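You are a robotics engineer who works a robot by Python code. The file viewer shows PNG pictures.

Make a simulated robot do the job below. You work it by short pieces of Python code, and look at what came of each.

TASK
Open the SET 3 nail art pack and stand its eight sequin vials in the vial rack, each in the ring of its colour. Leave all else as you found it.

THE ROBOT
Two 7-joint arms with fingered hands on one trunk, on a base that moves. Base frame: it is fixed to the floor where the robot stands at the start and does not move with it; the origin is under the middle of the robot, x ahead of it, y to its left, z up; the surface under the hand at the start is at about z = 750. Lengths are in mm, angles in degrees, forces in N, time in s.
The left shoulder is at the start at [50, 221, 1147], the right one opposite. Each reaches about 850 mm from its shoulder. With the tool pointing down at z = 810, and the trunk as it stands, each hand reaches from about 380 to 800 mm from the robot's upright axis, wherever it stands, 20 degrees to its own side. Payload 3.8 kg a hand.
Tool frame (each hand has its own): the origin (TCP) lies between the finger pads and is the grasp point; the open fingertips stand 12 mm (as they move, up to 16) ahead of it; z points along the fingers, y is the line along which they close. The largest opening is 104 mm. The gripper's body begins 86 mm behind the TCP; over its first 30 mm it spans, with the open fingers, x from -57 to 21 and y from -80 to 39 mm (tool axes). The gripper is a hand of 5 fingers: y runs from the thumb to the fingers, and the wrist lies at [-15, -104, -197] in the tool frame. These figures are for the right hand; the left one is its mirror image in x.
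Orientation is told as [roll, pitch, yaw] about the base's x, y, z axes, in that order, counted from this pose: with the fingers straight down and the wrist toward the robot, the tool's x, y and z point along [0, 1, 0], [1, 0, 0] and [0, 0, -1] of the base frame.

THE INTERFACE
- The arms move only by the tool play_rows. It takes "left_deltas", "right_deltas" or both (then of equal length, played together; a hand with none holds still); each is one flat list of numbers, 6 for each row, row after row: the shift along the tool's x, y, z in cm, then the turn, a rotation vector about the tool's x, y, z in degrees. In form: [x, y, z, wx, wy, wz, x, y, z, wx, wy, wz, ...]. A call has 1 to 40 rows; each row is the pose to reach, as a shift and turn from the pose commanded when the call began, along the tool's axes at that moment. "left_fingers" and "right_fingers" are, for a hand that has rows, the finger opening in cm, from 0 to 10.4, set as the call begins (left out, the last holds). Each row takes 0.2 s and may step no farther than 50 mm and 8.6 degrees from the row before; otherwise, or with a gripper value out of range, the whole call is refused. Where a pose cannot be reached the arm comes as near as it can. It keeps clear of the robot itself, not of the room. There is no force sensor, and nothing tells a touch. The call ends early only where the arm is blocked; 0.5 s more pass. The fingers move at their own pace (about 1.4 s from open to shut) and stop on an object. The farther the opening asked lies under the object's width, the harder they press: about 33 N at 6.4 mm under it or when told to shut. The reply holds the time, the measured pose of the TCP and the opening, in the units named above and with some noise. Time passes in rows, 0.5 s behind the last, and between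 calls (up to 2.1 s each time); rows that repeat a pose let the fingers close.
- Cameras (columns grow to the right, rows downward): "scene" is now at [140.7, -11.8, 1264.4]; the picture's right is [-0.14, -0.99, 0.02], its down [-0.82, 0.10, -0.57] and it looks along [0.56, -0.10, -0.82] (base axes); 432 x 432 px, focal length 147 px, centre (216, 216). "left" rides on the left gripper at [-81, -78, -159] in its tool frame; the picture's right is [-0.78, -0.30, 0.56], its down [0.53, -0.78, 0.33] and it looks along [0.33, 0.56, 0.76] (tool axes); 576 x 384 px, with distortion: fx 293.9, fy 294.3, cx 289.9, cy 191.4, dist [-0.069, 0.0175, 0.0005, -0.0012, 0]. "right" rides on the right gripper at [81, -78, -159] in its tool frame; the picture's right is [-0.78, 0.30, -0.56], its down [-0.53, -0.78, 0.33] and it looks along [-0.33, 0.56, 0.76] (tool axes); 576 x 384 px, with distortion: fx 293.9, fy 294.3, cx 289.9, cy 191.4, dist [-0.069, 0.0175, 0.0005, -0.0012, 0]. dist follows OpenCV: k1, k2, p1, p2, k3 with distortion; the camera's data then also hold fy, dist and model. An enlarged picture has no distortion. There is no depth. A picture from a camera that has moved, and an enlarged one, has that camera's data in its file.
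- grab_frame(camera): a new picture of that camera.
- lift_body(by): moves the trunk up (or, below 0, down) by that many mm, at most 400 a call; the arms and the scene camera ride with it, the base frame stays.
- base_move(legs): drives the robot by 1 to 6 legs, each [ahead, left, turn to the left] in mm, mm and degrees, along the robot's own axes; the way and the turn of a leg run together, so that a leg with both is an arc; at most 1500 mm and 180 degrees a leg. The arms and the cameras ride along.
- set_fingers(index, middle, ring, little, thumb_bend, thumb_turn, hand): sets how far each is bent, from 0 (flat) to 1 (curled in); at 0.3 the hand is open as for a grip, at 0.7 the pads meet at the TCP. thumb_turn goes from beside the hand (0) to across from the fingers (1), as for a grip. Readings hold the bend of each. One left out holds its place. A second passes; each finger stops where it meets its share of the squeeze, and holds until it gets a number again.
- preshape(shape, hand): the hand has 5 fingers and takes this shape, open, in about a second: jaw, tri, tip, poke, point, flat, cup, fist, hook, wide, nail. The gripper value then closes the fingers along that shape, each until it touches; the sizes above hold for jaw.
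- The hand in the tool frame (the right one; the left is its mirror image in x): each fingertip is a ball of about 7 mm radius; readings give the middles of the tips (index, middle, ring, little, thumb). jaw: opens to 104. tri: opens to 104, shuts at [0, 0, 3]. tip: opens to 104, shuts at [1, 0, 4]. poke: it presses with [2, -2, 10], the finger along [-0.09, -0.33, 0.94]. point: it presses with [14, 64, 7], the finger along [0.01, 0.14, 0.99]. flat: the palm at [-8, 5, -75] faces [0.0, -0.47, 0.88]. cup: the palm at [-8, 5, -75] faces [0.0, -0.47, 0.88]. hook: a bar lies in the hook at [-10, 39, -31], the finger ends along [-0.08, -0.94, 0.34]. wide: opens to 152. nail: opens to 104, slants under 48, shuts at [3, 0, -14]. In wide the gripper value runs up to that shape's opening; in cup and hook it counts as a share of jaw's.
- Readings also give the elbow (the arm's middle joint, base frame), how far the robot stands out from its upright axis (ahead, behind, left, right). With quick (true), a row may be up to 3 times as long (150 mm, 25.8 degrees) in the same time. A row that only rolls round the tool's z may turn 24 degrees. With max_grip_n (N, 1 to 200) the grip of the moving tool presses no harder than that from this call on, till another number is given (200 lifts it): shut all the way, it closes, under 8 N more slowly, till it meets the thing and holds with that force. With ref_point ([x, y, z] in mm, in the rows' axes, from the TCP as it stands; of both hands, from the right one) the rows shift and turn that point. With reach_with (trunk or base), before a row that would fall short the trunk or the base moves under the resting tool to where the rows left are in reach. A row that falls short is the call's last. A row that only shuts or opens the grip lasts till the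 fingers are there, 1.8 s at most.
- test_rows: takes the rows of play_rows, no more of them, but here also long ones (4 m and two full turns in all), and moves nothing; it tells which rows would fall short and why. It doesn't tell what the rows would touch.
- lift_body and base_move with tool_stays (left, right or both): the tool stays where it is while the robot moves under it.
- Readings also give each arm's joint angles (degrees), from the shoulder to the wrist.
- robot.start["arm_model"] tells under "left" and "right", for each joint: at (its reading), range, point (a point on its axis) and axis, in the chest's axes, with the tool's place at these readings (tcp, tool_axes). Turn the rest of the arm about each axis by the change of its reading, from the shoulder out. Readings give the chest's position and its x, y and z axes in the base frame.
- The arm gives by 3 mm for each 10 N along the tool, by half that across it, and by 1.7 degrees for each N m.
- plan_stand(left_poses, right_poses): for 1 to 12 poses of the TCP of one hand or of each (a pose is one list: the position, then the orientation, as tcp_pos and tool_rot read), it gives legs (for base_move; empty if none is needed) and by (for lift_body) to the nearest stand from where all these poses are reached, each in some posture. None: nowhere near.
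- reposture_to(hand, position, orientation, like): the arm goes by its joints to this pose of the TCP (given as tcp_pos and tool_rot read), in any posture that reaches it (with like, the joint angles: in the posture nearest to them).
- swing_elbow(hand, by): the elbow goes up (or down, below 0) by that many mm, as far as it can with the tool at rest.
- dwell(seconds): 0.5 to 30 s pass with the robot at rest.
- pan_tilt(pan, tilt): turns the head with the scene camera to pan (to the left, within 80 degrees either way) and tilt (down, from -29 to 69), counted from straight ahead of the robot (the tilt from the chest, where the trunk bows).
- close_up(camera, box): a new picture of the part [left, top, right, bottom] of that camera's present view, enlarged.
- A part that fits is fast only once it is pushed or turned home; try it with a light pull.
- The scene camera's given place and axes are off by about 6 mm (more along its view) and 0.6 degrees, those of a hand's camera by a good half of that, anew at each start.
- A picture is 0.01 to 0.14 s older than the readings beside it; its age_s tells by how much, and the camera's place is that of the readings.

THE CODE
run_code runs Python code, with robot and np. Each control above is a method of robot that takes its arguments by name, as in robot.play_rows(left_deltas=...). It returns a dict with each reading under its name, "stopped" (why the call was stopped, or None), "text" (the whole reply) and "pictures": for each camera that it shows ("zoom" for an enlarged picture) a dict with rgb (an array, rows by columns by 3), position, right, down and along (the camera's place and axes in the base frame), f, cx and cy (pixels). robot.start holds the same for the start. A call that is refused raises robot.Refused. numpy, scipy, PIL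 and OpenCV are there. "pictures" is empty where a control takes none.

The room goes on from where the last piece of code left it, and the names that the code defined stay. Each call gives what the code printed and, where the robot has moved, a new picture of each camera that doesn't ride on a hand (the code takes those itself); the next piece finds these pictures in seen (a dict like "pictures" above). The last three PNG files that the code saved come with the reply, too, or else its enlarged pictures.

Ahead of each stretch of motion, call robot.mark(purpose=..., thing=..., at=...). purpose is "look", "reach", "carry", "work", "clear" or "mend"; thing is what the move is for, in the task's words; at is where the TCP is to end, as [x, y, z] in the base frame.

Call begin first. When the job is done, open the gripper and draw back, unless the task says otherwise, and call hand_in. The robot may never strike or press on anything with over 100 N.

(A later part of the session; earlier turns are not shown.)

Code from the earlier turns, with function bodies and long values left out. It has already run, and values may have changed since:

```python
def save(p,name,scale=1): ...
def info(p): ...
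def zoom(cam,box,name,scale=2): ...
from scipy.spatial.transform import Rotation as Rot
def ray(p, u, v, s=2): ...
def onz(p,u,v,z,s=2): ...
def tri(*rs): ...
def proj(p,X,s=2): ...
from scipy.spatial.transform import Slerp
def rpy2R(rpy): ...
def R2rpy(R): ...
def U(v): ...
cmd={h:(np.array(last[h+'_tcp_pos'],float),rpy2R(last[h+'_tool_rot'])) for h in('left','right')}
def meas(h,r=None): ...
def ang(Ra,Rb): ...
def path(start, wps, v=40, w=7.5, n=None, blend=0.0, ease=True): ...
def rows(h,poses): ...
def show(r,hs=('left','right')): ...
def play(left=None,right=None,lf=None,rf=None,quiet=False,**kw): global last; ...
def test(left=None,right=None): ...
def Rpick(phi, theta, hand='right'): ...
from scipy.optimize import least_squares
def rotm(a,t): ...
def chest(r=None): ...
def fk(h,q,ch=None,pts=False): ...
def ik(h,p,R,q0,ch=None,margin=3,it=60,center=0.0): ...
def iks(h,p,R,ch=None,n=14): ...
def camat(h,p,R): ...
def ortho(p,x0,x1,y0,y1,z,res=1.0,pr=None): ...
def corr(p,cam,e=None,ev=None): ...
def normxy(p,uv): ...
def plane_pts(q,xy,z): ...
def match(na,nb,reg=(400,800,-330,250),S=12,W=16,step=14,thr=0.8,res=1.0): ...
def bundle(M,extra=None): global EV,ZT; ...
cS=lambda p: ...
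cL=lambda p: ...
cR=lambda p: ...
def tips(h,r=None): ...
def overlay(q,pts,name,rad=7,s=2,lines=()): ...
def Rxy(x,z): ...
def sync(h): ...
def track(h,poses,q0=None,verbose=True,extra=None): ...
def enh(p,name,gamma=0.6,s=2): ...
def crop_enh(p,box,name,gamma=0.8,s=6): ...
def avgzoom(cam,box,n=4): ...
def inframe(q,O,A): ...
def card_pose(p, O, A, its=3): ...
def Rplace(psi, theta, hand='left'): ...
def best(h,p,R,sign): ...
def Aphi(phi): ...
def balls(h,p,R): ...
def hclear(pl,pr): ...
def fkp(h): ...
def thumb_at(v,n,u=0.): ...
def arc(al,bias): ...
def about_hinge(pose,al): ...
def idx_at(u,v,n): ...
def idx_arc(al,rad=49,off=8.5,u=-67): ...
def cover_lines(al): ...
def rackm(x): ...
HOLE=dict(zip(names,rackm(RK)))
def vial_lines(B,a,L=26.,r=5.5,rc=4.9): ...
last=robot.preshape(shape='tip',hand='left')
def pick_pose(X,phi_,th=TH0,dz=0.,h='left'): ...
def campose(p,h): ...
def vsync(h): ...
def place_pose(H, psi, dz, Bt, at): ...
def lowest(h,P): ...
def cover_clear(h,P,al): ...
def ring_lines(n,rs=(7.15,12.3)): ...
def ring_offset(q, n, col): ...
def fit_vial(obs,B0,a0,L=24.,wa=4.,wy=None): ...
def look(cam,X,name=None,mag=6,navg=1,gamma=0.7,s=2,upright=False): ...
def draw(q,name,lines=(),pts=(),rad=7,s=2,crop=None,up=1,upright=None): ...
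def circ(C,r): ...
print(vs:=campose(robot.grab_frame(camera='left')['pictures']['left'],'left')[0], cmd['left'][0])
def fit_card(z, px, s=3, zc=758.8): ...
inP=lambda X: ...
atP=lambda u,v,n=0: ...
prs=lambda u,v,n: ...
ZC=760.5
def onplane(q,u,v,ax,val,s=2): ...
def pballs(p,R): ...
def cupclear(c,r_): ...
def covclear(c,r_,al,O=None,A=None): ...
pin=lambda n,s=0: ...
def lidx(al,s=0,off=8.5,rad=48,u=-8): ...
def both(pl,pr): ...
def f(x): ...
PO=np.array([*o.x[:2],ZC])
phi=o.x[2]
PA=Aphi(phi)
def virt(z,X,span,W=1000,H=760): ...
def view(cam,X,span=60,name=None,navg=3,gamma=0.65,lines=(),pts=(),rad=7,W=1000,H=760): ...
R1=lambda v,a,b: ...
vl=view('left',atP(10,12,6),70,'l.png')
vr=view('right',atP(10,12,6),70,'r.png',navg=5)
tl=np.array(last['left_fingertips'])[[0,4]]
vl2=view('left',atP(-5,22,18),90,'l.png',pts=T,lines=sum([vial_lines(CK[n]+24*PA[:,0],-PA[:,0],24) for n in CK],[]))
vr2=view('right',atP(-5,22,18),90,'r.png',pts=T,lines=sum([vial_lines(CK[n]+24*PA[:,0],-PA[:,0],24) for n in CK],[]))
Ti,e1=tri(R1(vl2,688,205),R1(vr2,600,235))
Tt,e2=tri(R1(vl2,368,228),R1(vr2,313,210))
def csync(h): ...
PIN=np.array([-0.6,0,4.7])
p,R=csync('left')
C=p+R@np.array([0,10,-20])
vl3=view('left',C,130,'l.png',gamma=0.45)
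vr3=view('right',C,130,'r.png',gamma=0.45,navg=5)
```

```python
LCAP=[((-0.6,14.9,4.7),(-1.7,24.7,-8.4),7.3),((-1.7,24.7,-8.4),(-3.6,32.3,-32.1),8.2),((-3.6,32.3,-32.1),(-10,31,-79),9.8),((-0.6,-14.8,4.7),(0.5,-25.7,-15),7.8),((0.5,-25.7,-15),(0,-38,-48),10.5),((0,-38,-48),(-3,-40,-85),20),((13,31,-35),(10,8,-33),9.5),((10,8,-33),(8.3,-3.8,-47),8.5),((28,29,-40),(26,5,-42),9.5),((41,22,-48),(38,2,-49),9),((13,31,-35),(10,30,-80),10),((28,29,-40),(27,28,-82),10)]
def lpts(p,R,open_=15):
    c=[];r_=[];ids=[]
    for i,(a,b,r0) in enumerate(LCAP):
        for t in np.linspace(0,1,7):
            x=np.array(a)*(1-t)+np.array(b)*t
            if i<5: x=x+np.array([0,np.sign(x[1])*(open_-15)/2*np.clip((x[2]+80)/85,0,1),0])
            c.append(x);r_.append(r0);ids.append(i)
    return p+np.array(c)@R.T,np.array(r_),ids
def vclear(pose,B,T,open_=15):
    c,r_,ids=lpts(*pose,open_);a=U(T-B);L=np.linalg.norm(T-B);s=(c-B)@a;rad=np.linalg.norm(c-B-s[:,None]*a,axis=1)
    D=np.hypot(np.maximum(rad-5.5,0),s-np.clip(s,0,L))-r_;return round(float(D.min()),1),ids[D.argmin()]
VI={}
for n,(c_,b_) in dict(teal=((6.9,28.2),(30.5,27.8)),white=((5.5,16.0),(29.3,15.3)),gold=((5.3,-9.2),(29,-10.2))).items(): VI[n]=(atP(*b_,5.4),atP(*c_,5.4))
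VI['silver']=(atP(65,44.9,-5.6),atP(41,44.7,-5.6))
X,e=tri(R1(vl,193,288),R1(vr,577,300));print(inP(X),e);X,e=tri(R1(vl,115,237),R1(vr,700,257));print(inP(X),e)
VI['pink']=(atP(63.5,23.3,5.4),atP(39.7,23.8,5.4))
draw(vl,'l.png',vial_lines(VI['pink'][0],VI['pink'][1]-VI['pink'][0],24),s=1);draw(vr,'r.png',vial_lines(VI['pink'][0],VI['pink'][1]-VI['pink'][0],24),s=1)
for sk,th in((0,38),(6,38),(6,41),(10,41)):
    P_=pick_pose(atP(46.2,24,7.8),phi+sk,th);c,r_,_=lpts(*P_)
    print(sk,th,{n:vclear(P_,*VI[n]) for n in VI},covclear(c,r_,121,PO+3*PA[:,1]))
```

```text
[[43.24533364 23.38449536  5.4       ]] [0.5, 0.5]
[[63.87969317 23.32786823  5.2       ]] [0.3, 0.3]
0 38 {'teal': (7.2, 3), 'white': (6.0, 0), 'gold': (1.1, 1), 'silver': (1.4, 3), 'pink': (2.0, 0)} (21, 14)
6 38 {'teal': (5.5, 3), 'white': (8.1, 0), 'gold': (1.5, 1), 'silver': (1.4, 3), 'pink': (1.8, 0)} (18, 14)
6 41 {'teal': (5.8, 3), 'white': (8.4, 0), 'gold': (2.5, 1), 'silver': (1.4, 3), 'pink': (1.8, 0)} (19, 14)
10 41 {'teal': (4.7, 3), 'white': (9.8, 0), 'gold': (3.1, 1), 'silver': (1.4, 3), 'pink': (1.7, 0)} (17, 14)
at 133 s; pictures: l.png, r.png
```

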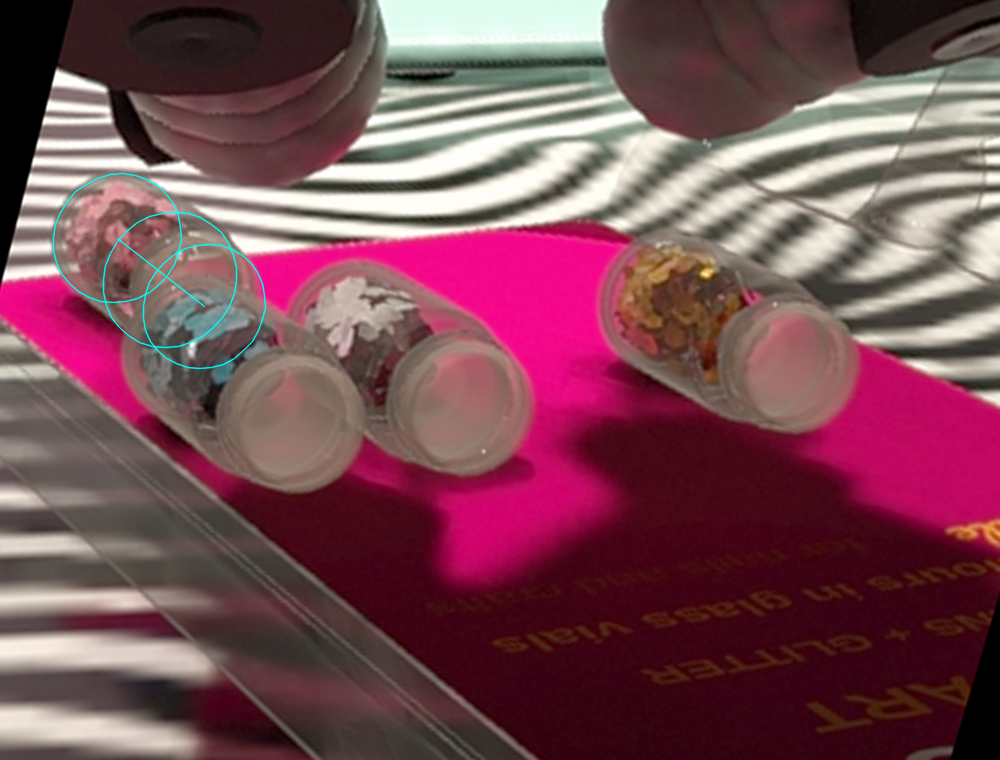

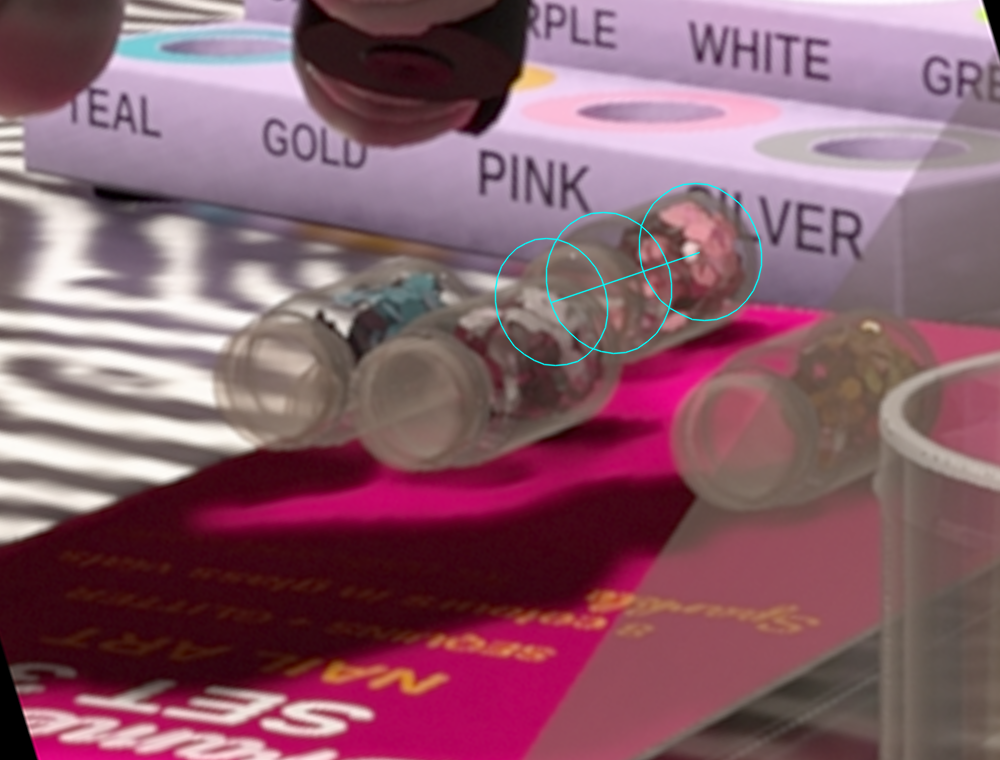

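```python
VI['pink']=(atP(65.5,23.3,5.4),atP(41.8,23.4,5.4))
def goto_pick(X,ph,th=38,dz=6.,lift=22,lf=None,name='',v=30,via=None):
    p,R=csync('left');tg=pick_pose(X,ph,th,dz)
    w=[(tg[0]+[0,0,lift-dz],tg[1]),tg]
    P=path((p,R),(via or [])+w,v=v,w=7.6,blend=0.5)
    robot.mark(purpose='reach',thing=name,at=[float(x) for x in pick_pose(X,ph,th)[0]])
    r=play(left=P,lf=lf);p,R=csync('left');print('pinch pt err',((p+R@PIN)-X).round(1),'along/left',(((p+R@PIN)-X)@Aphi(ph)).round(1));return r
Xp=atP(48,23.6,7.9);php=phi+4;thp=40
P_=pick_pose(Xp,php,thp);print({n:vclear(P_,*VI[n]) for n in VI})
r=goto_pick(Xp,php,thp,dz=7,name='pink sequin vial',v=22)
p,R=cmd['left'];T=p+np.array([[-0.6,14.9,4.7],[-0.6,-14.8,4.7]])@R.T
vl=view('left',atP(40,20,8),70,'l.png',pts=T,lines=vial_lines(VI['pink'][0],VI['pink'][1]-VI['pink'][0],23.7));vr=view('right',atP(38,15,8),70,'r.png',navg=4)
```

```text
{'teal': (7.3, 3), 'white': (9.2, 1), 'gold': (2.6, 1), 'silver': (1.6, 3), 'pink': (1.9, 3)}
t 134.3 stopped None
left [558.7, -59.8, 779.4] [50.0, -0.1, -65.0] gap 15.8 q [64.4, 17.8, -90.8, 91.6, -2.0, -57.0, 17.8] err [-0.4  0.9  0.5] 0.2
pinch pt err [0.3 0.1 6.3] along/left [ 0.3 -0.1  6.3]
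at 134 s; pictures: scene, l.png, r.png
```

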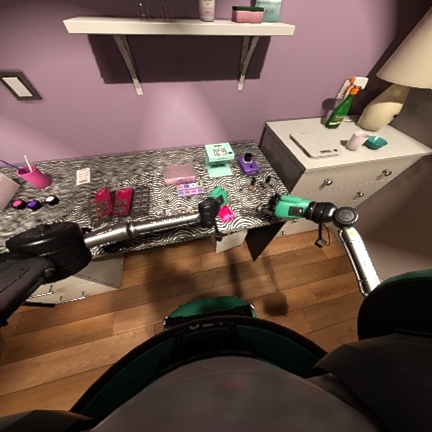

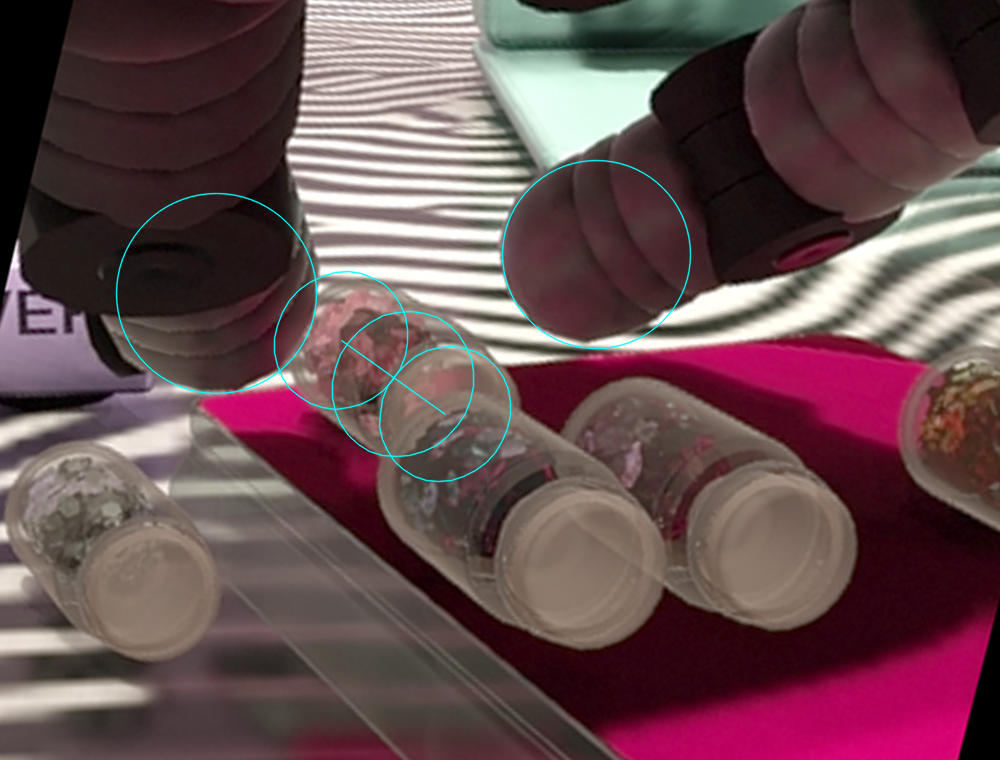

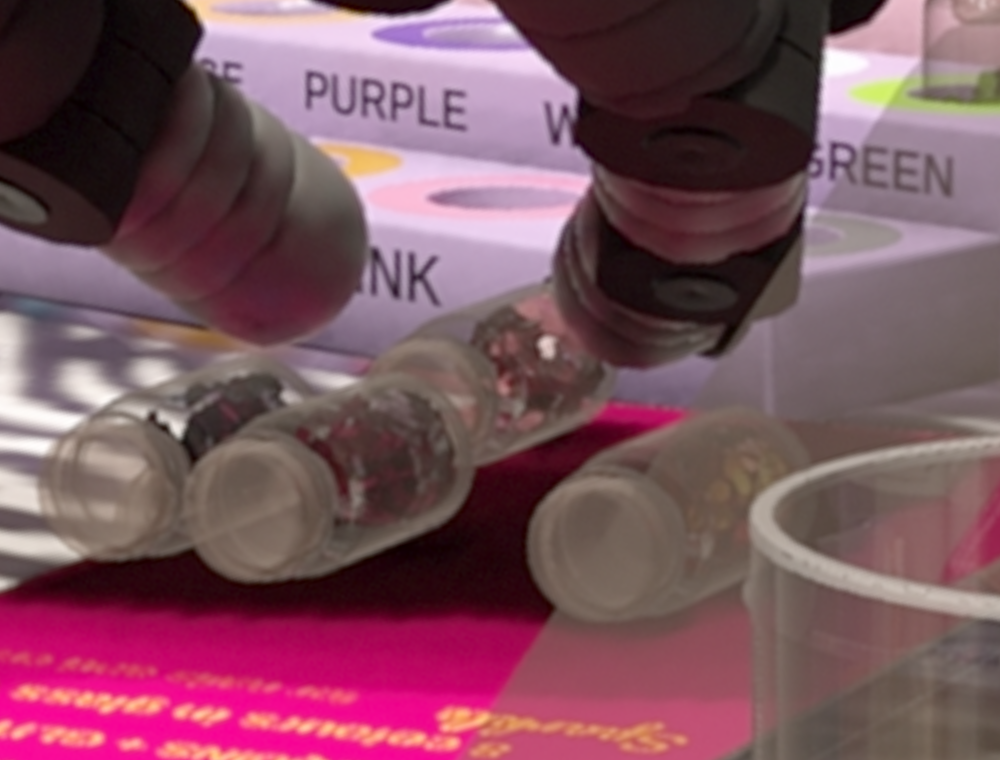

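```python
def down_and_pinch(X,ph,th,name,lift=30,do_lift=True):
    p,R=csync('left');tg=pick_pose(X,ph,th)
    play(left=[((p+tg[0])/2,tg[1]),tg],quiet=True);p,R=csync('left');print('at pinch',(((p+R@PIN)-X)@Aphi(ph)).round(1))
    r=play(left=[cmd['left']],lf=0,max_grip_n=5,quiet=True);print('gap',r['left_finger_gap'],r['left_fingertips'][0],r['left_fingertips'][4],r['clock'])
    return r
r=down_and_pinch(Xp+[0,-0.3,-0.2],php,thp,'pink sequin vial')
vl=view('left',atP(40,20,8),70,'l.png');vr=view('right',atP(38,15,8),70,'r.png',navg=4)
```

```text
at pinch [ 0.4  1.  -1.9]
gap 4.8 [-0.9, 9.7, 4.3] [-0.3, -10.7, 3.5] 135.8
at 138 s; pictures: scene, l.png, r.png
```

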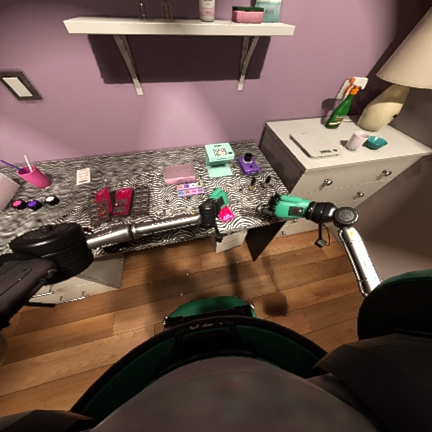

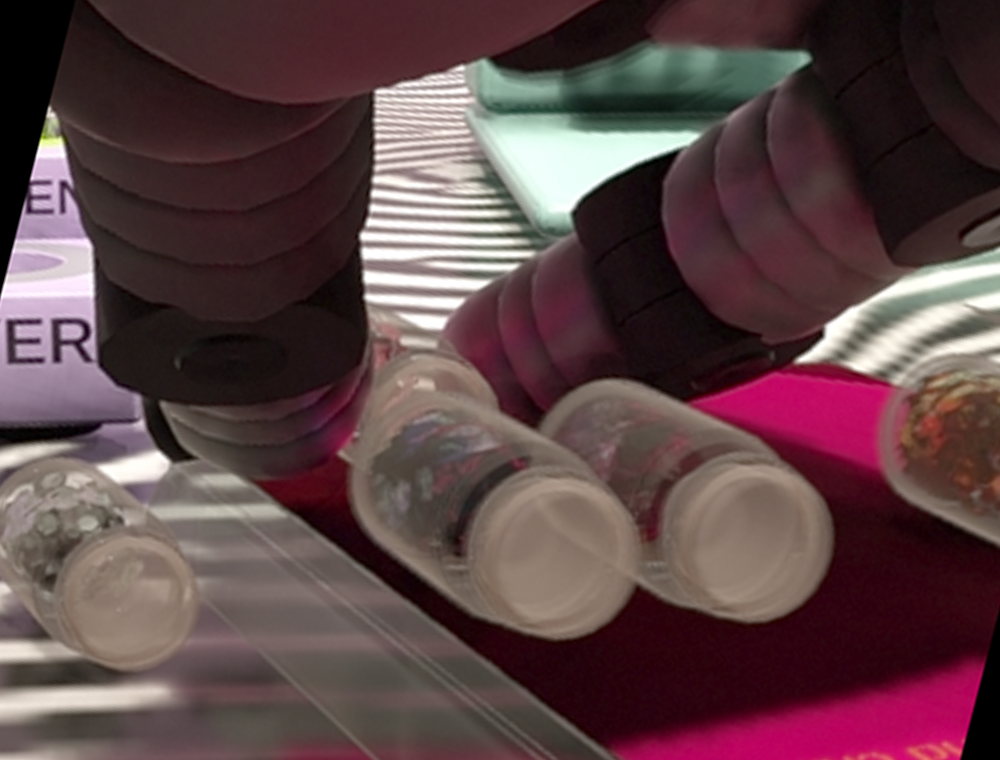

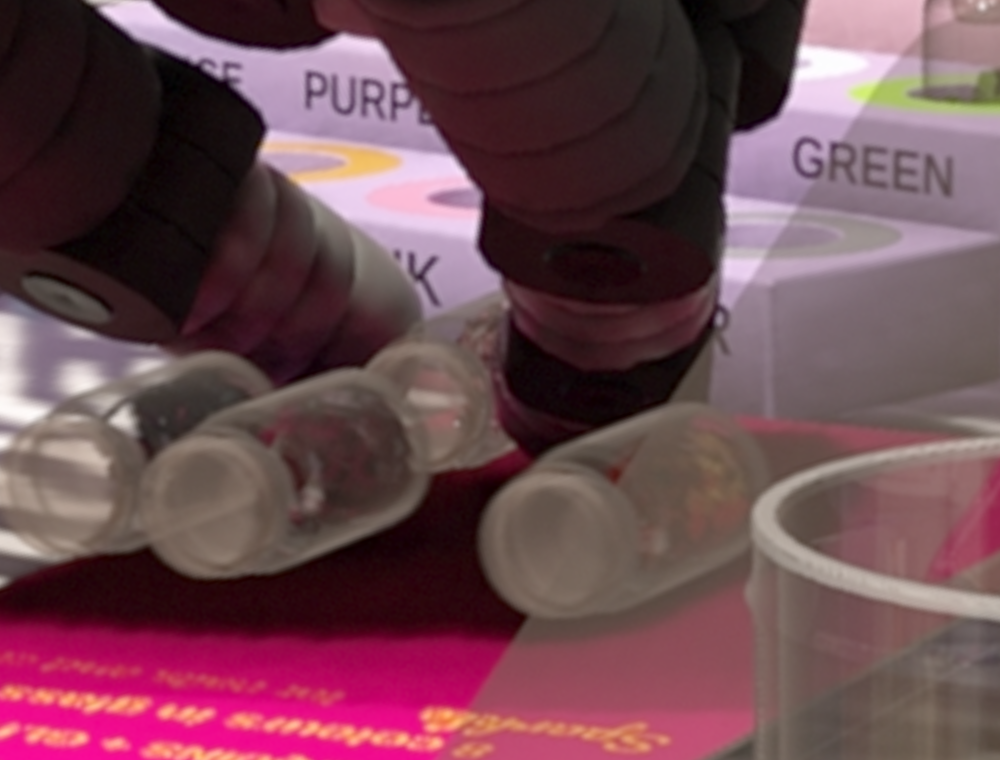

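```python
p,R=cmd['left']
robot.mark(purpose='carry',thing='pink sequin vial',at=[float(x) for x in HOLE['pink']+[0,0,28]])
r=play(left=[(p+[0,0,z],R) for z in(8,20,32)])
csync('left');p,R=cmd['left']
vl=view('left',atP(30,20,20),100,'l.png',navg=1);vr=view('right',atP(30,15,20),100,'r.png',navg=2)
```

```text
t 139.1 stopped None
left [558.2, -58.8, 803.0] [50.1, 0.3, -65.2] gap 3.3 q [66.8, 18.7, -90.4, 94.7, 1.1, -59.5, 16.2] err [-0.8  1.1  1.2] 0.2
at 139 s; pictures: scene, l.png, r.png
```

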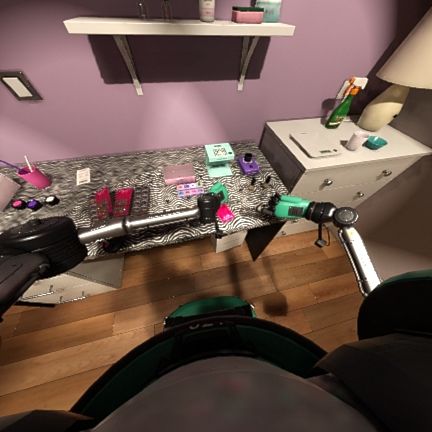

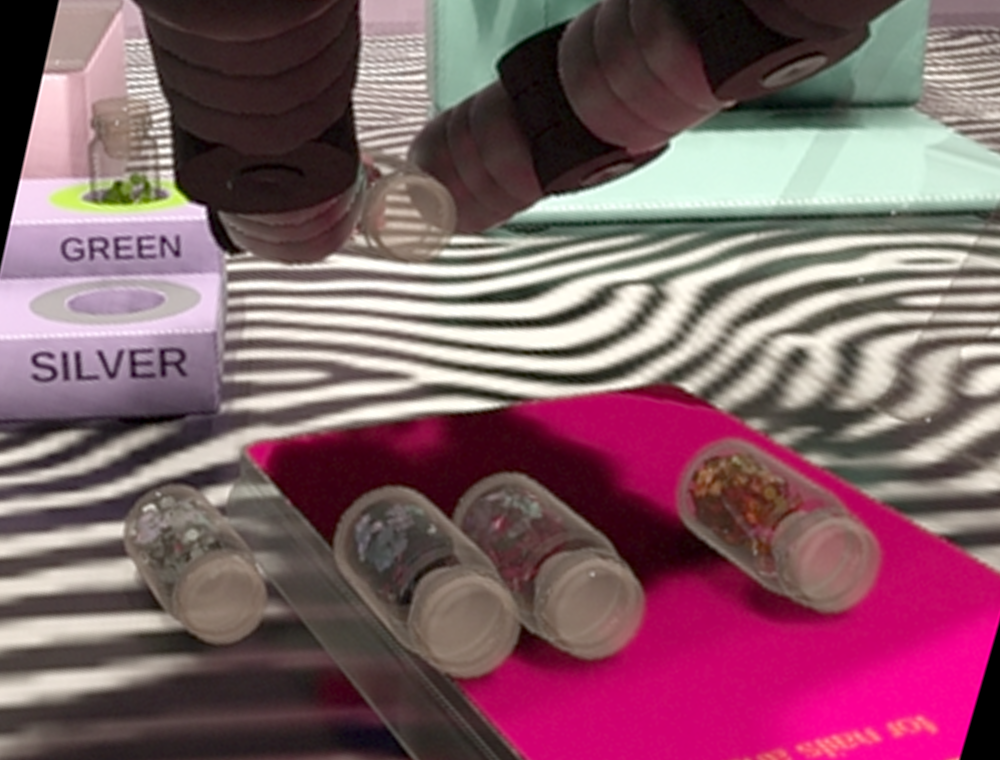

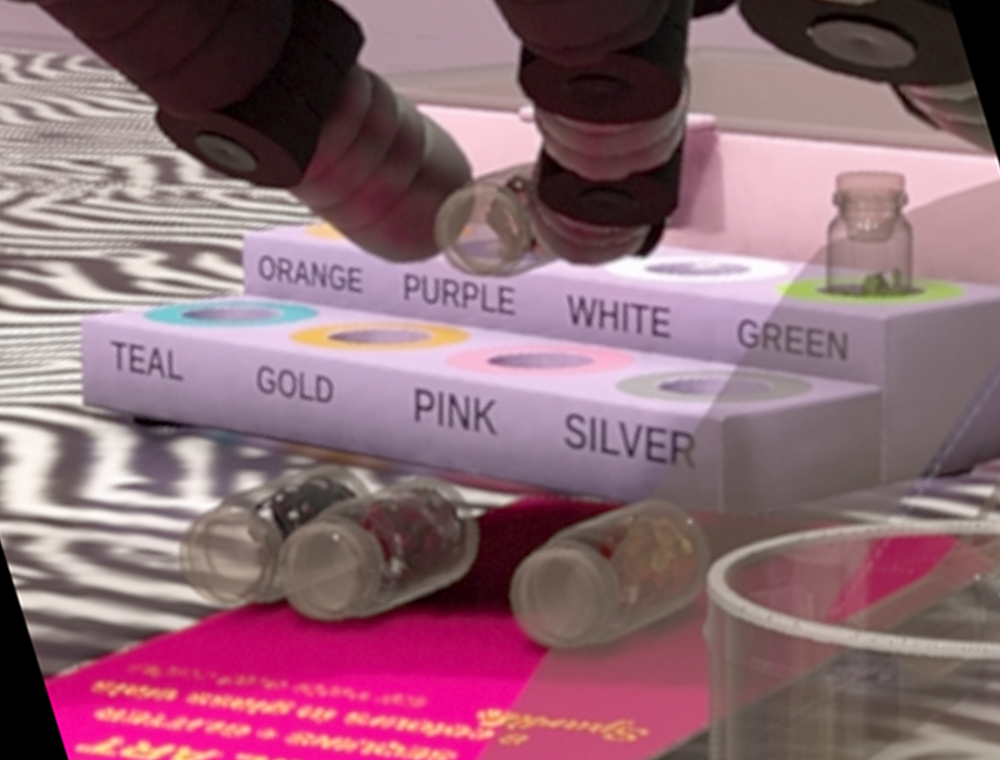

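```python
def nominal(th,d=17.5,off=0.8):
    t=np.radians(th);at=np.array([-np.sin(t),0,-np.cos(t)]);return PIN+[0,-0.5,0]-d*at+off*np.array([-np.cos(t),0,np.sin(t)]),at
def carry_path(n,psi,Bt,at,dz=9,top=26):
    p,R=csync('left');E=place_pose(HOLE[n],psi,dz,Bt,at)
    Rm_=Rot.from_matrix([R,E[1]])
    zt=max(p[2],E[0][2]+top-dz)
    w=[(np.array([*(0.35*p[:2]+0.65*E[0][:2]),max(zt,815)]),Rm_.mean([0.35,0.65]).as_matrix()),(E[0]+[0,0,top-dz],Rm_.mean([0.08,0.92]).as_matrix()),E]
    return path((p,R),w,v=35,w=7.8,blend=1.2)
Bt,at=nominal(40);P=carry_path('pink',-42,Bt,at);print(len(P))
for x in P[::2]+[P[-1]]:
    c,r_,_=lpts(*x);print((x[0]+x[1]@Bt).round(),(c[:,2]-r_).min().round(),covclear(c,r_,121,PO+3*PA[:,1]),vclear(x,HOLE['green'],HOLE['green']+[0,0,15]))
track('left',[P[-1]]);test(left=P)
```

```text
19
[580. -47. 797.] 790.0 (37, 14) (93.8, 0)
[584. -39. 796.] 789.0 (46, 14) (83.7, 0)
[588. -31. 796.] 789.0 (56, 7) (73.1, 0)
[592. -24. 795.] 790.0 (66, 0) (63.2, 0)
[596. -18. 794.] 791.0 (75, 0) (54.4, 0)
[600. -12. 794.] 794.0 (80, 21) (47.2, 0)
[605.  -8. 794.] 797.0 (83, 21) (42.1, 0)
[613.  -1. 793.] 799.0 (89, 21) (36.9, 0)
[624.   9. 789.] 797.0 (98, 21) (34.1, 0)
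[629.  13. 773.] 783.0 (98, 21) (32.7, 0)
[629.  13. 773.] 783.0 (98, 21) (32.7, 0)
[627.  16. 794.] q [ 36.   9. -44.  86. -16. -68. 110.] e 0.0 0.0 elb [207. 246. 902.] wr [454.  31. 935.] cam [544. -15. 968.] 
every row is in reach
left fingertips at the last pose, as now bent (base frame): [[635.0, 20.0, 793.0], [591.0, 39.0, 832.0], [577.0, 49.0, 828.0], [567.0, 57.0, 824.0], [620.0, 4.0, 796.0]]
at 139 s; pictures: scene
```

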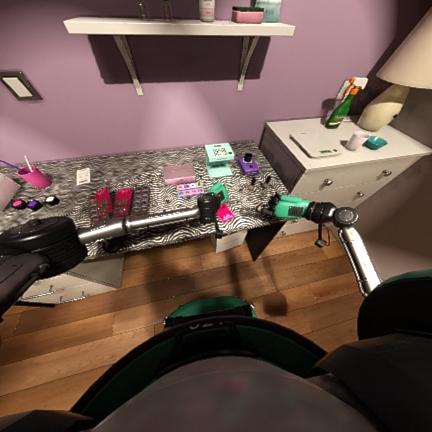

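```python
robot.mark(purpose='carry',thing='pink sequin vial',at=[float(x) for x in P[-1][0]])
r=play(left=P)
def inspect_hover(n,Bt,at,span=55):
    global vl,vr,vs
    p,R=csync('left');B=p+R@Bt;a=R@at;print('model foot',(B-HOLE[n]).round(1),a.round(3))
    C=HOLE[n]+[0,0,12];L=[circ(HOLE[n],7.15),circ(HOLE[n],12.3)]
    vl=view('left',C,span,'l.png',lines=L+vial_lines(B,a,24)[:3:2]);vr=view('right',C,span,'r.png',navg=6,lines=L+vial_lines(B,a,24)[:3:2]);vs=view('scene',C,span*1.5,'s.png',navg=4,lines=L)
inspect_hover('pink',Bt,at)
```

```text
t 143.4 stopped None
left [623.9, 14.2, 796.0] [-40.0, 0.0, 48.0] gap 3.1 q [37.1, 9.5, -45.1, 86.6, -15.0, -68.7, 110.4] err [-2.6 -1.7  2. ] 0.0
model foot [-0.7 -2.7 11.4] [ 0.    -0.001  1.   ]
at 143 s; pictures: scene, l.png, r.png, s.png
```

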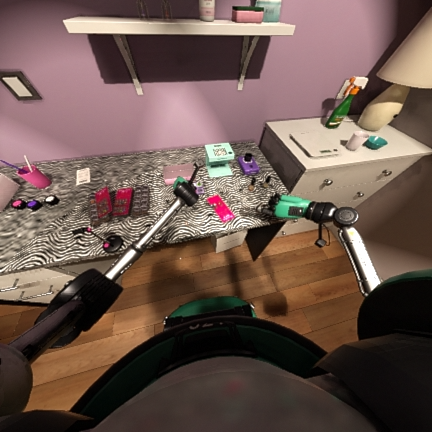

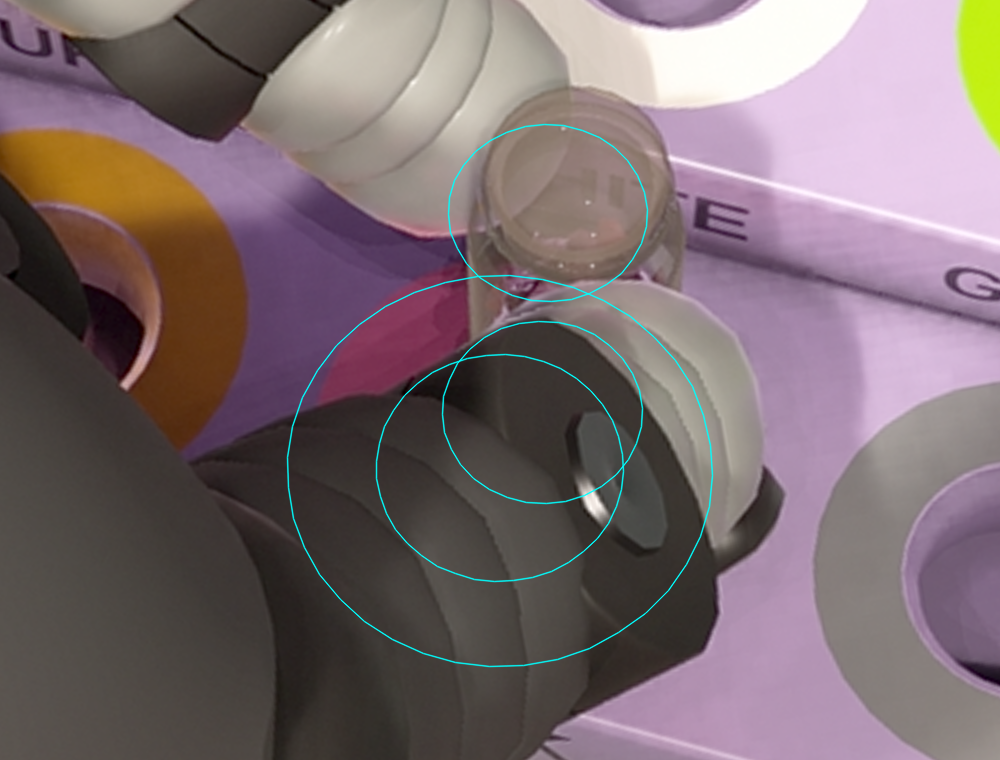

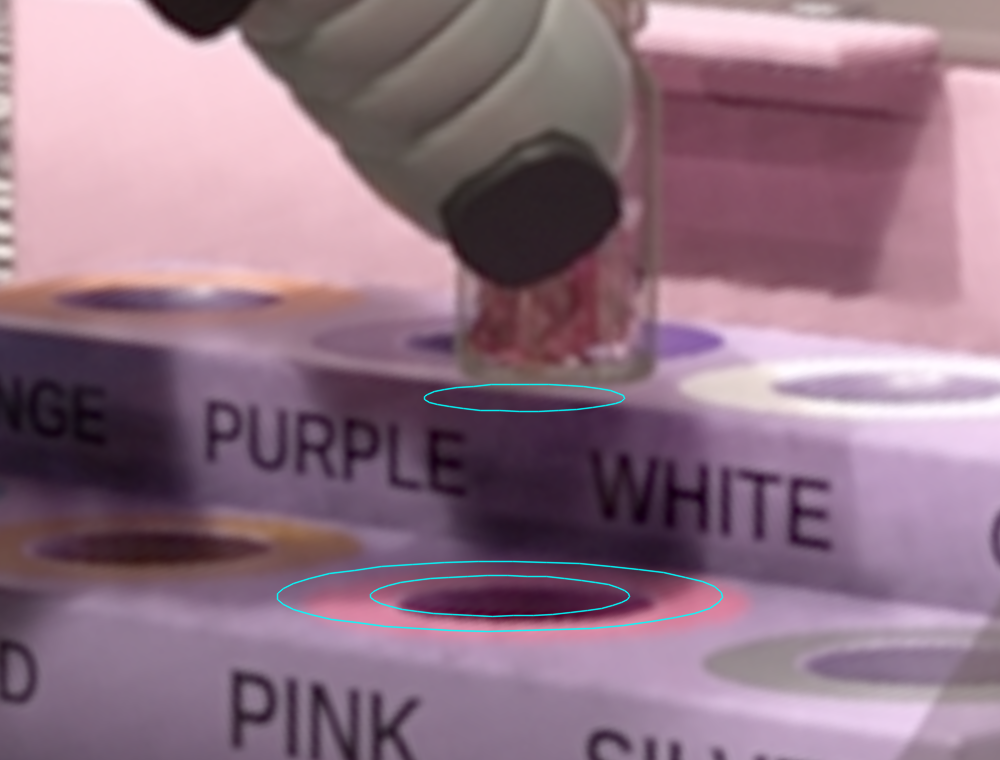

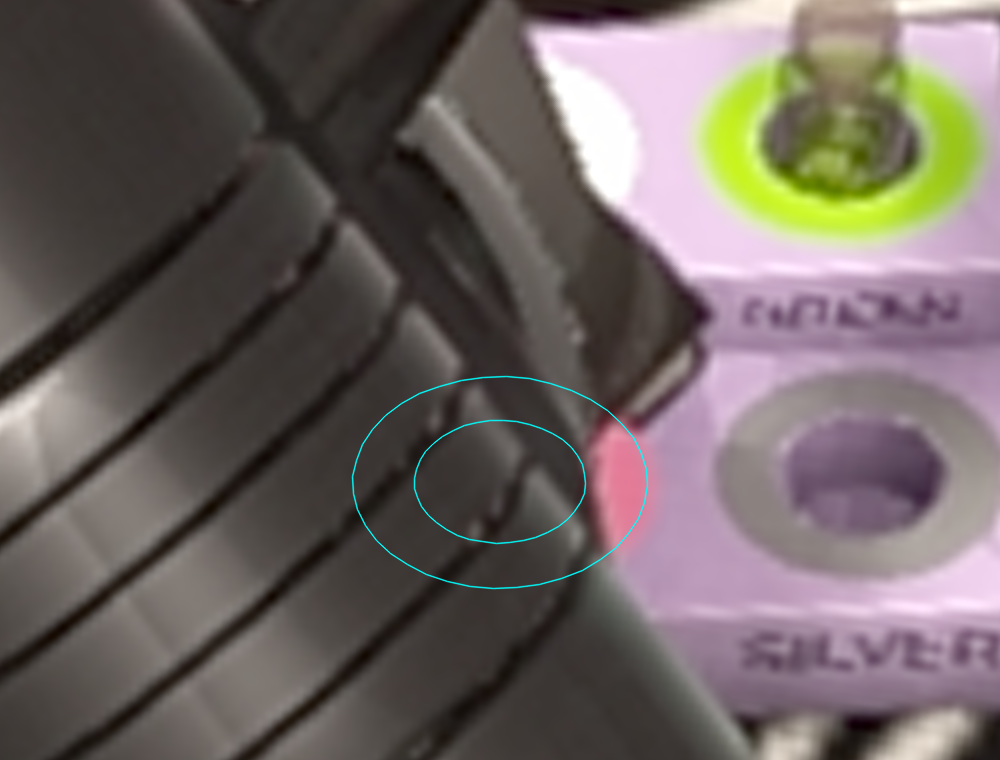

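```python
def rack_off(v,pts):
    def f(x):
        return [np.linalg.norm(onz(v,a,b,HOLE[n][2],1)[:2]-HOLE[n][:2]-x)-r0 for n,r0,L in pts for a,b in L]
    o=least_squares(f,[0,0]);print('rack off',o.x.round(2),'rms',np.sqrt(np.mean(o.fun**2)).round(2));return np.array([*o.x,0])
dl=rack_off(vl,[('gold',12.3,[(247,318),(200,187),(60,128),(180,450)]),('silver',12.3,[(814,565),(900,412),(850,690)]),('white',12.3,[(680,107),(860,10)]),('pink',12.3,[(465,263),(400,290),(320,395)])])
def solve_hover(n,dl,lip_l,ring_r,foot_r,top_r=None):
    H=HOLE[n];sc=vr['f']/np.linalg.norm(H-vr['position']);lat=vr['right']
    eR=(foot_r[0]-ring_r[0])/sc;h=(ring_r[1]-foot_r[1])/sc/np.sqrt(1-vr['along'][2]**2)
    Lp=onz(vl,*lip_l,H[2]+h+22.6,1);e=Lp-H-dl
    print('height',round(h,1),'lip offset by left cam',e[:2].round(2),'its lateral part',round(e@lat,2),'foot lateral by right cam',round(eR,2), '' if top_r is None else 'top lateral %.2f'%((top_r[0]-ring_r[0])/sc))
    return e,eR,h,lat
e,eR,h,lat=solve_hover('pink',dl,(580,186),(523,602),(558,372))
```

```text
rack off [ 1.98 -0.92] rms 0.16
height 12.8 lip offset by left cam [-0.76 -2.88] its lateral part 1.35 foot lateral by right cam 1.93
at 143 s; pictures: none, as the robot has not moved
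```

```python
def insert(n,off,h,depth=3.8,stop=1.8):
    p0,R=csync('left');ctr=p0-np.array([off[0],off[1],h])   # TCP with the foot centred at the rim's level
    robot.mark(purpose='carry',thing=n+' sequin vial',at=[float(x) for x in ctr-[0,0,depth]])
    if h>stop+3:
        play(left=[(ctr+[0,0,(h+stop)/2],R),(ctr+[0,0,stop+0.6],R),(ctr+[0,0,stop],R)],quiet=True);p,_=csync('left');print('at rim',(p-ctr).round(1))
        play(left=[(ctr+[0,0,min(p[2]-ctr[2],1.)],R),(ctr-[0,0,depth/2],R),(ctr-[0,0,depth],R)],quiet=True)
    else:
        play(left=[(ctr+[0,0,min(h,1.5)],R),(ctr-[0,0,depth/2-0.5],R),(ctr-[0,0,depth],R)],quiet=True)
    keep=cmd['left'];p,_=csync('left');cmd['left']=keep;print('in',(p-ctr).round(1),last['left_finger_gap'],last['clock']);return ctr
ctr=insert('pink',(-0.1,-2.65),h)
C=HOLE['pink']+[0,0,8];vl=view('left',C,55,'l.png');vr=view('right',C,55,'r.png',navg=4)
```

```text
at rim [-1.1 -0.6  2.4]
in [ 0.   0.2 -4.4] 3.1 145.2
at 145 s; pictures: scene, l.png, r.png
```

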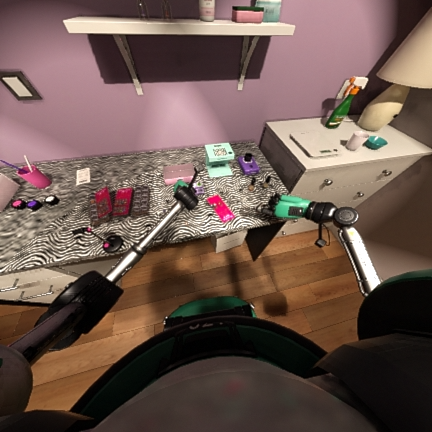

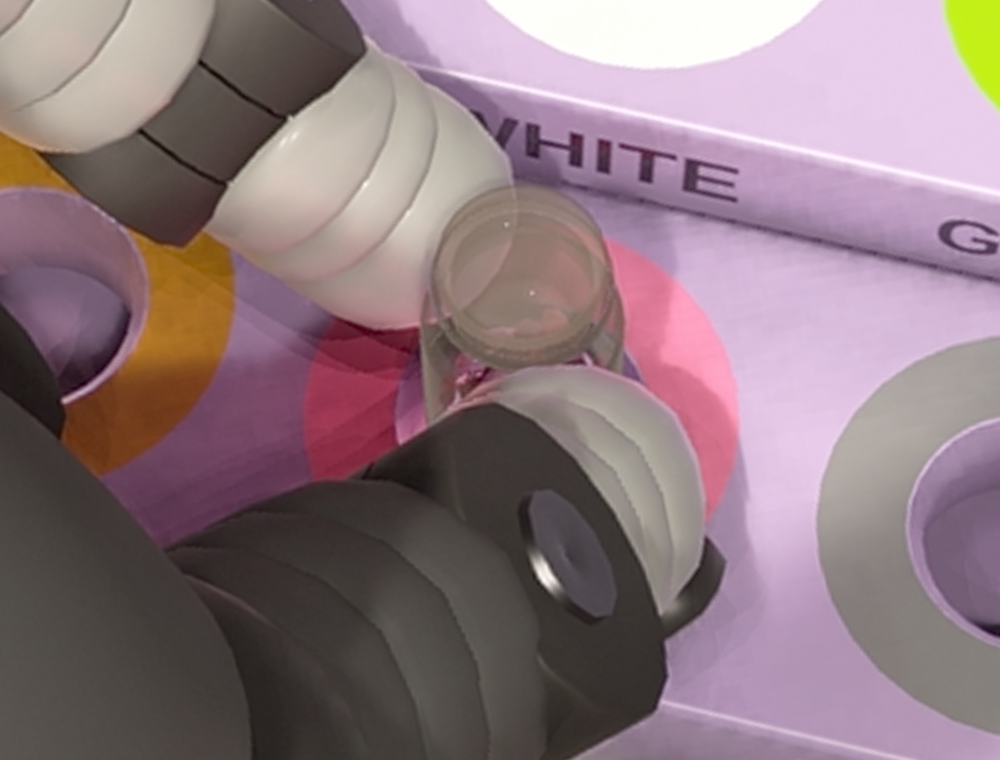

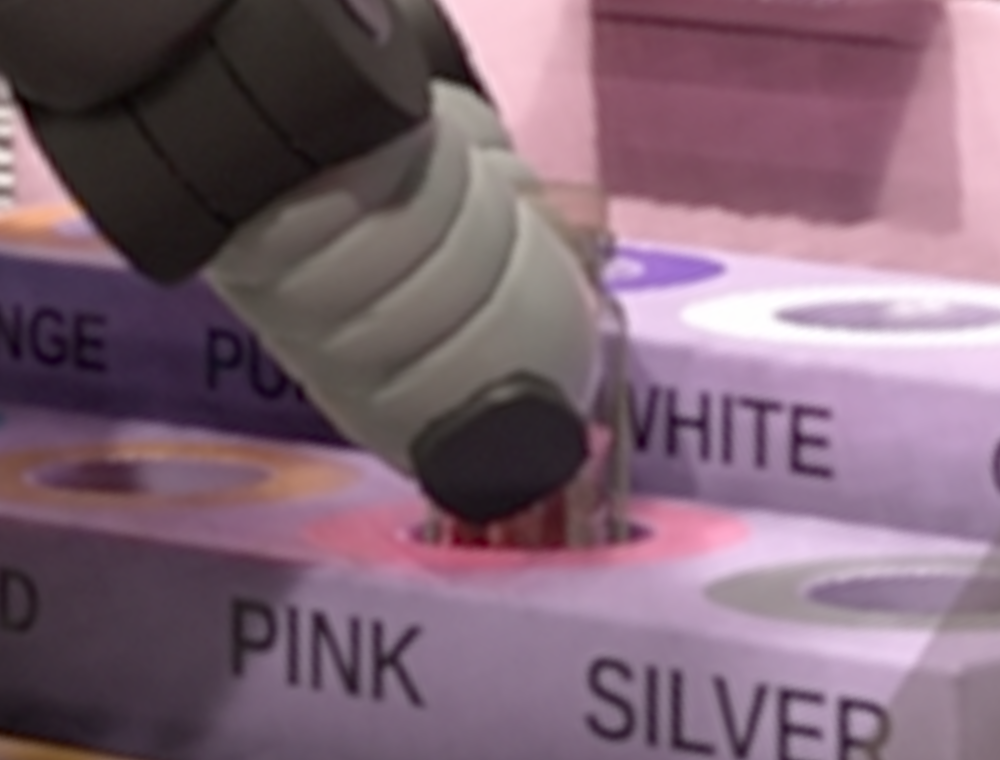

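```python
vs=view('scene',atP(20,15,5),130,'s.png',navg=5);vr=view('right',atP(15,12,6),70,'r.png',navg=5)
vs2=view('scene',[505,70,755],200,'s2.png',navg=4)
```

```text
at 145 s; pictures: s.png, r.png, s2.png
```

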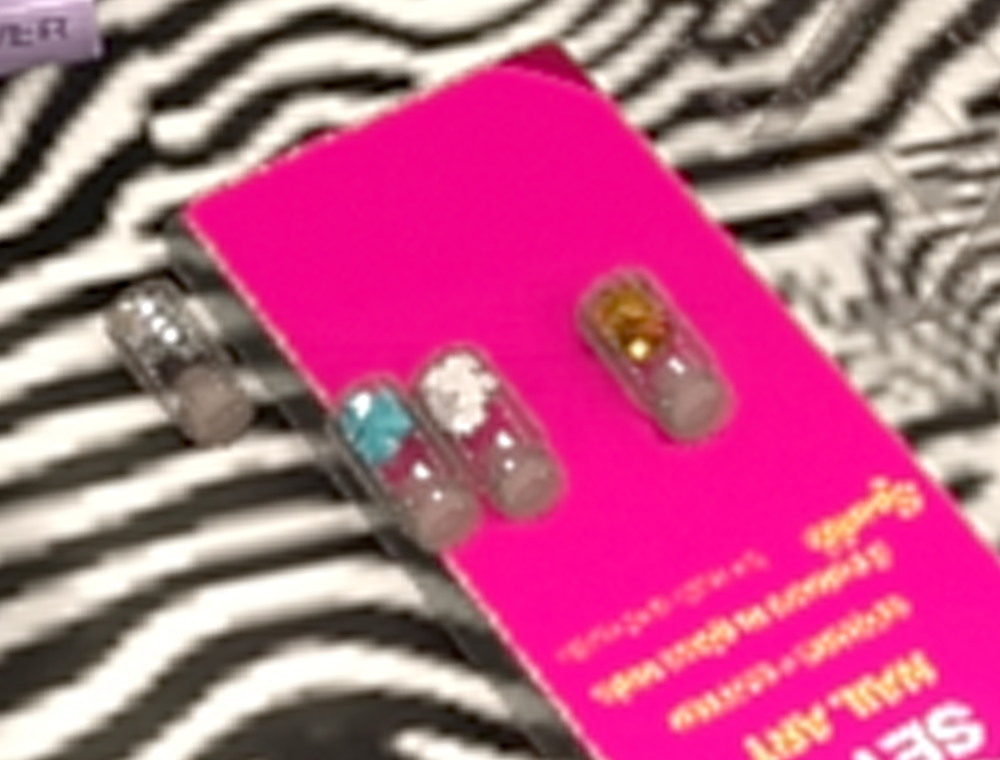

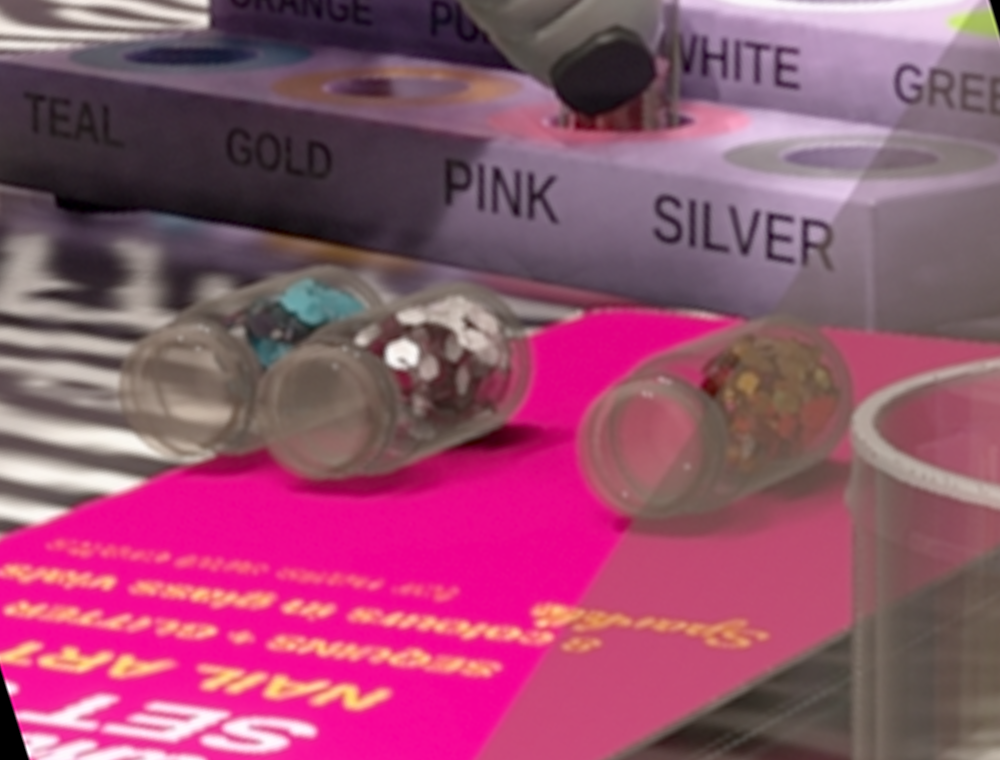

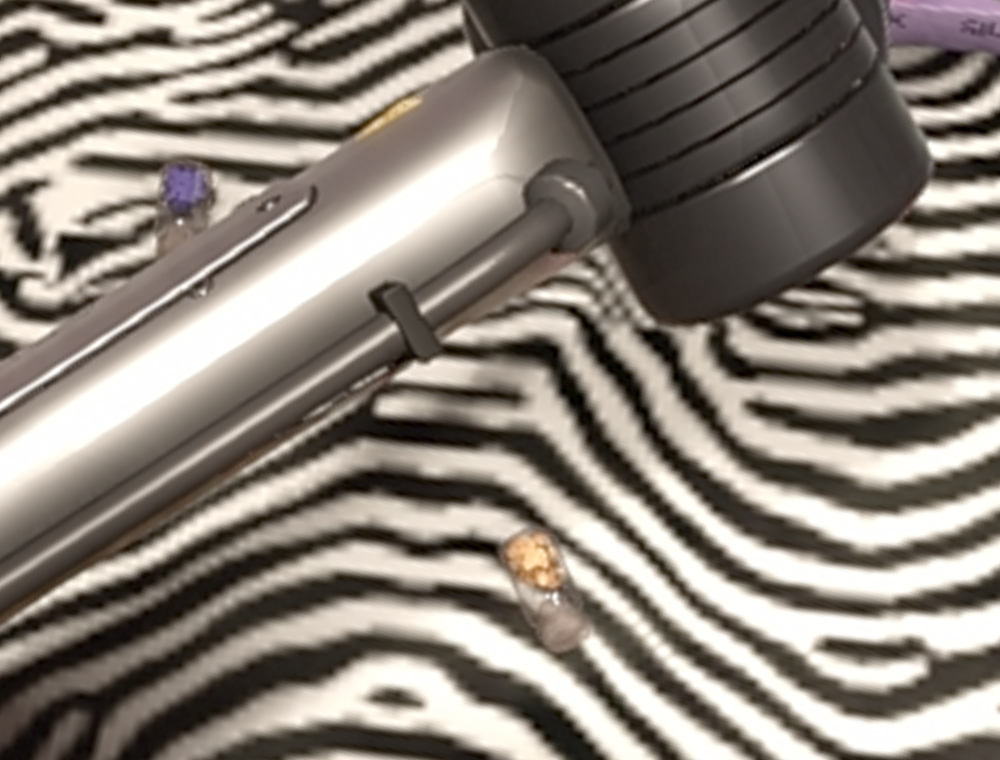

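```python
for n,a,b,c in(('teal',(442,517),(186,390),(366,412)),('white',(527,488),(322,412),(450,380)),('gold',(696,408),(648,447),(618,308))):
    X,e=tri(R1(vs,*a),R1(vr,*b));print(n,inP(X).round(1),e,'scene',inP(onz(vs,*a,766,1)).round(1),inP(onz(vs,*c,766,1)).round(1))
print('silver',inP(onz(vs,217,412,755,1)).round(1),inP(onz(vs,143,317,755,1)).round(1))
print('orange',onz(vs2,564,632,755,1).round(1),onz(vs2,529,553,755,1).round(1),'purple',onz(vs2,188,183,755,1).round(1))
print('card',inP([onz(vs,180,208,ZC,1),onz(vs,600,757,ZC,1),onz(vs,557,37,ZC,1),onz(vs,998,540,ZC,1)]).round(1))
def path2(start,wps,v=35,w=7.8,blend=0.8,head=(0.4,0.85),tail=(0.75,0.35,0.1)):
    P=[start]+list(wps)
    L=[max(np.linalg.norm(P[i+1][0]-P[i][0])/(v[i] if np.ndim(v) else v),ang(P[i][1],P[i+1][1])/w,1e-6) for i in range(len(P)-1)]
    S=np.concatenate([[0],np.cumsum(L)]);T=S[-1]
    m=max(int(np.ceil(T-sum(head)-sum(tail))),0);wt=np.array(list(head)+[1]*m+list(tail));s=np.cumsum(wt)/wt.sum()*T
    sl=Slerp(S,Rot.from_matrix(np.array([p[1] for p in P])));XP=np.array([p[0] for p in P])
    pos=lambda t:np.array([np.interp(t,S,XP[:,k]) for k in range(3)]);out=[]
    for t in s:
        t=min(t,T);b=min(blend,t,T-t);ts=np.clip(t+np.linspace(-b,b,9),0,T);out.append((np.mean([pos(x) for x in ts],0),sl(ts).mean().as_matrix()))
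    return out
```

```text
teal [[ 5.1 32.2  4.7]] [0.5, 0.5] scene [[ 4.1 32.9  5.5]] [[23.8 32.8  5.5]]
white [[ 3.8 20.4  4.6]] [0.6, 0.6] scene [[ 2.6 21.2  5.5]] [[22.9 20.8  5.5]]
gold [[ 3.5 -5.   4.8]] [0.5, 0.5] scene [[ 2.6 -4.2  5.5]] [[22.1 -4.3  5.5]]
silver [[41.5 45.6 -5.5]] [[60.9 46.3 -5.5]]
orange [449.9  45.6 755. ] [465.9  55.7 755. ] purple [540.9 144.5 755. ]
card [[ 71.   34.9   0. ]
 [-34.4  32.8   0. ]
 [ 71.9 -25.1   0. ]
 [-31.7 -28.5   0. ]]
at 145 s; pictures: none, as the robot has not moved
```

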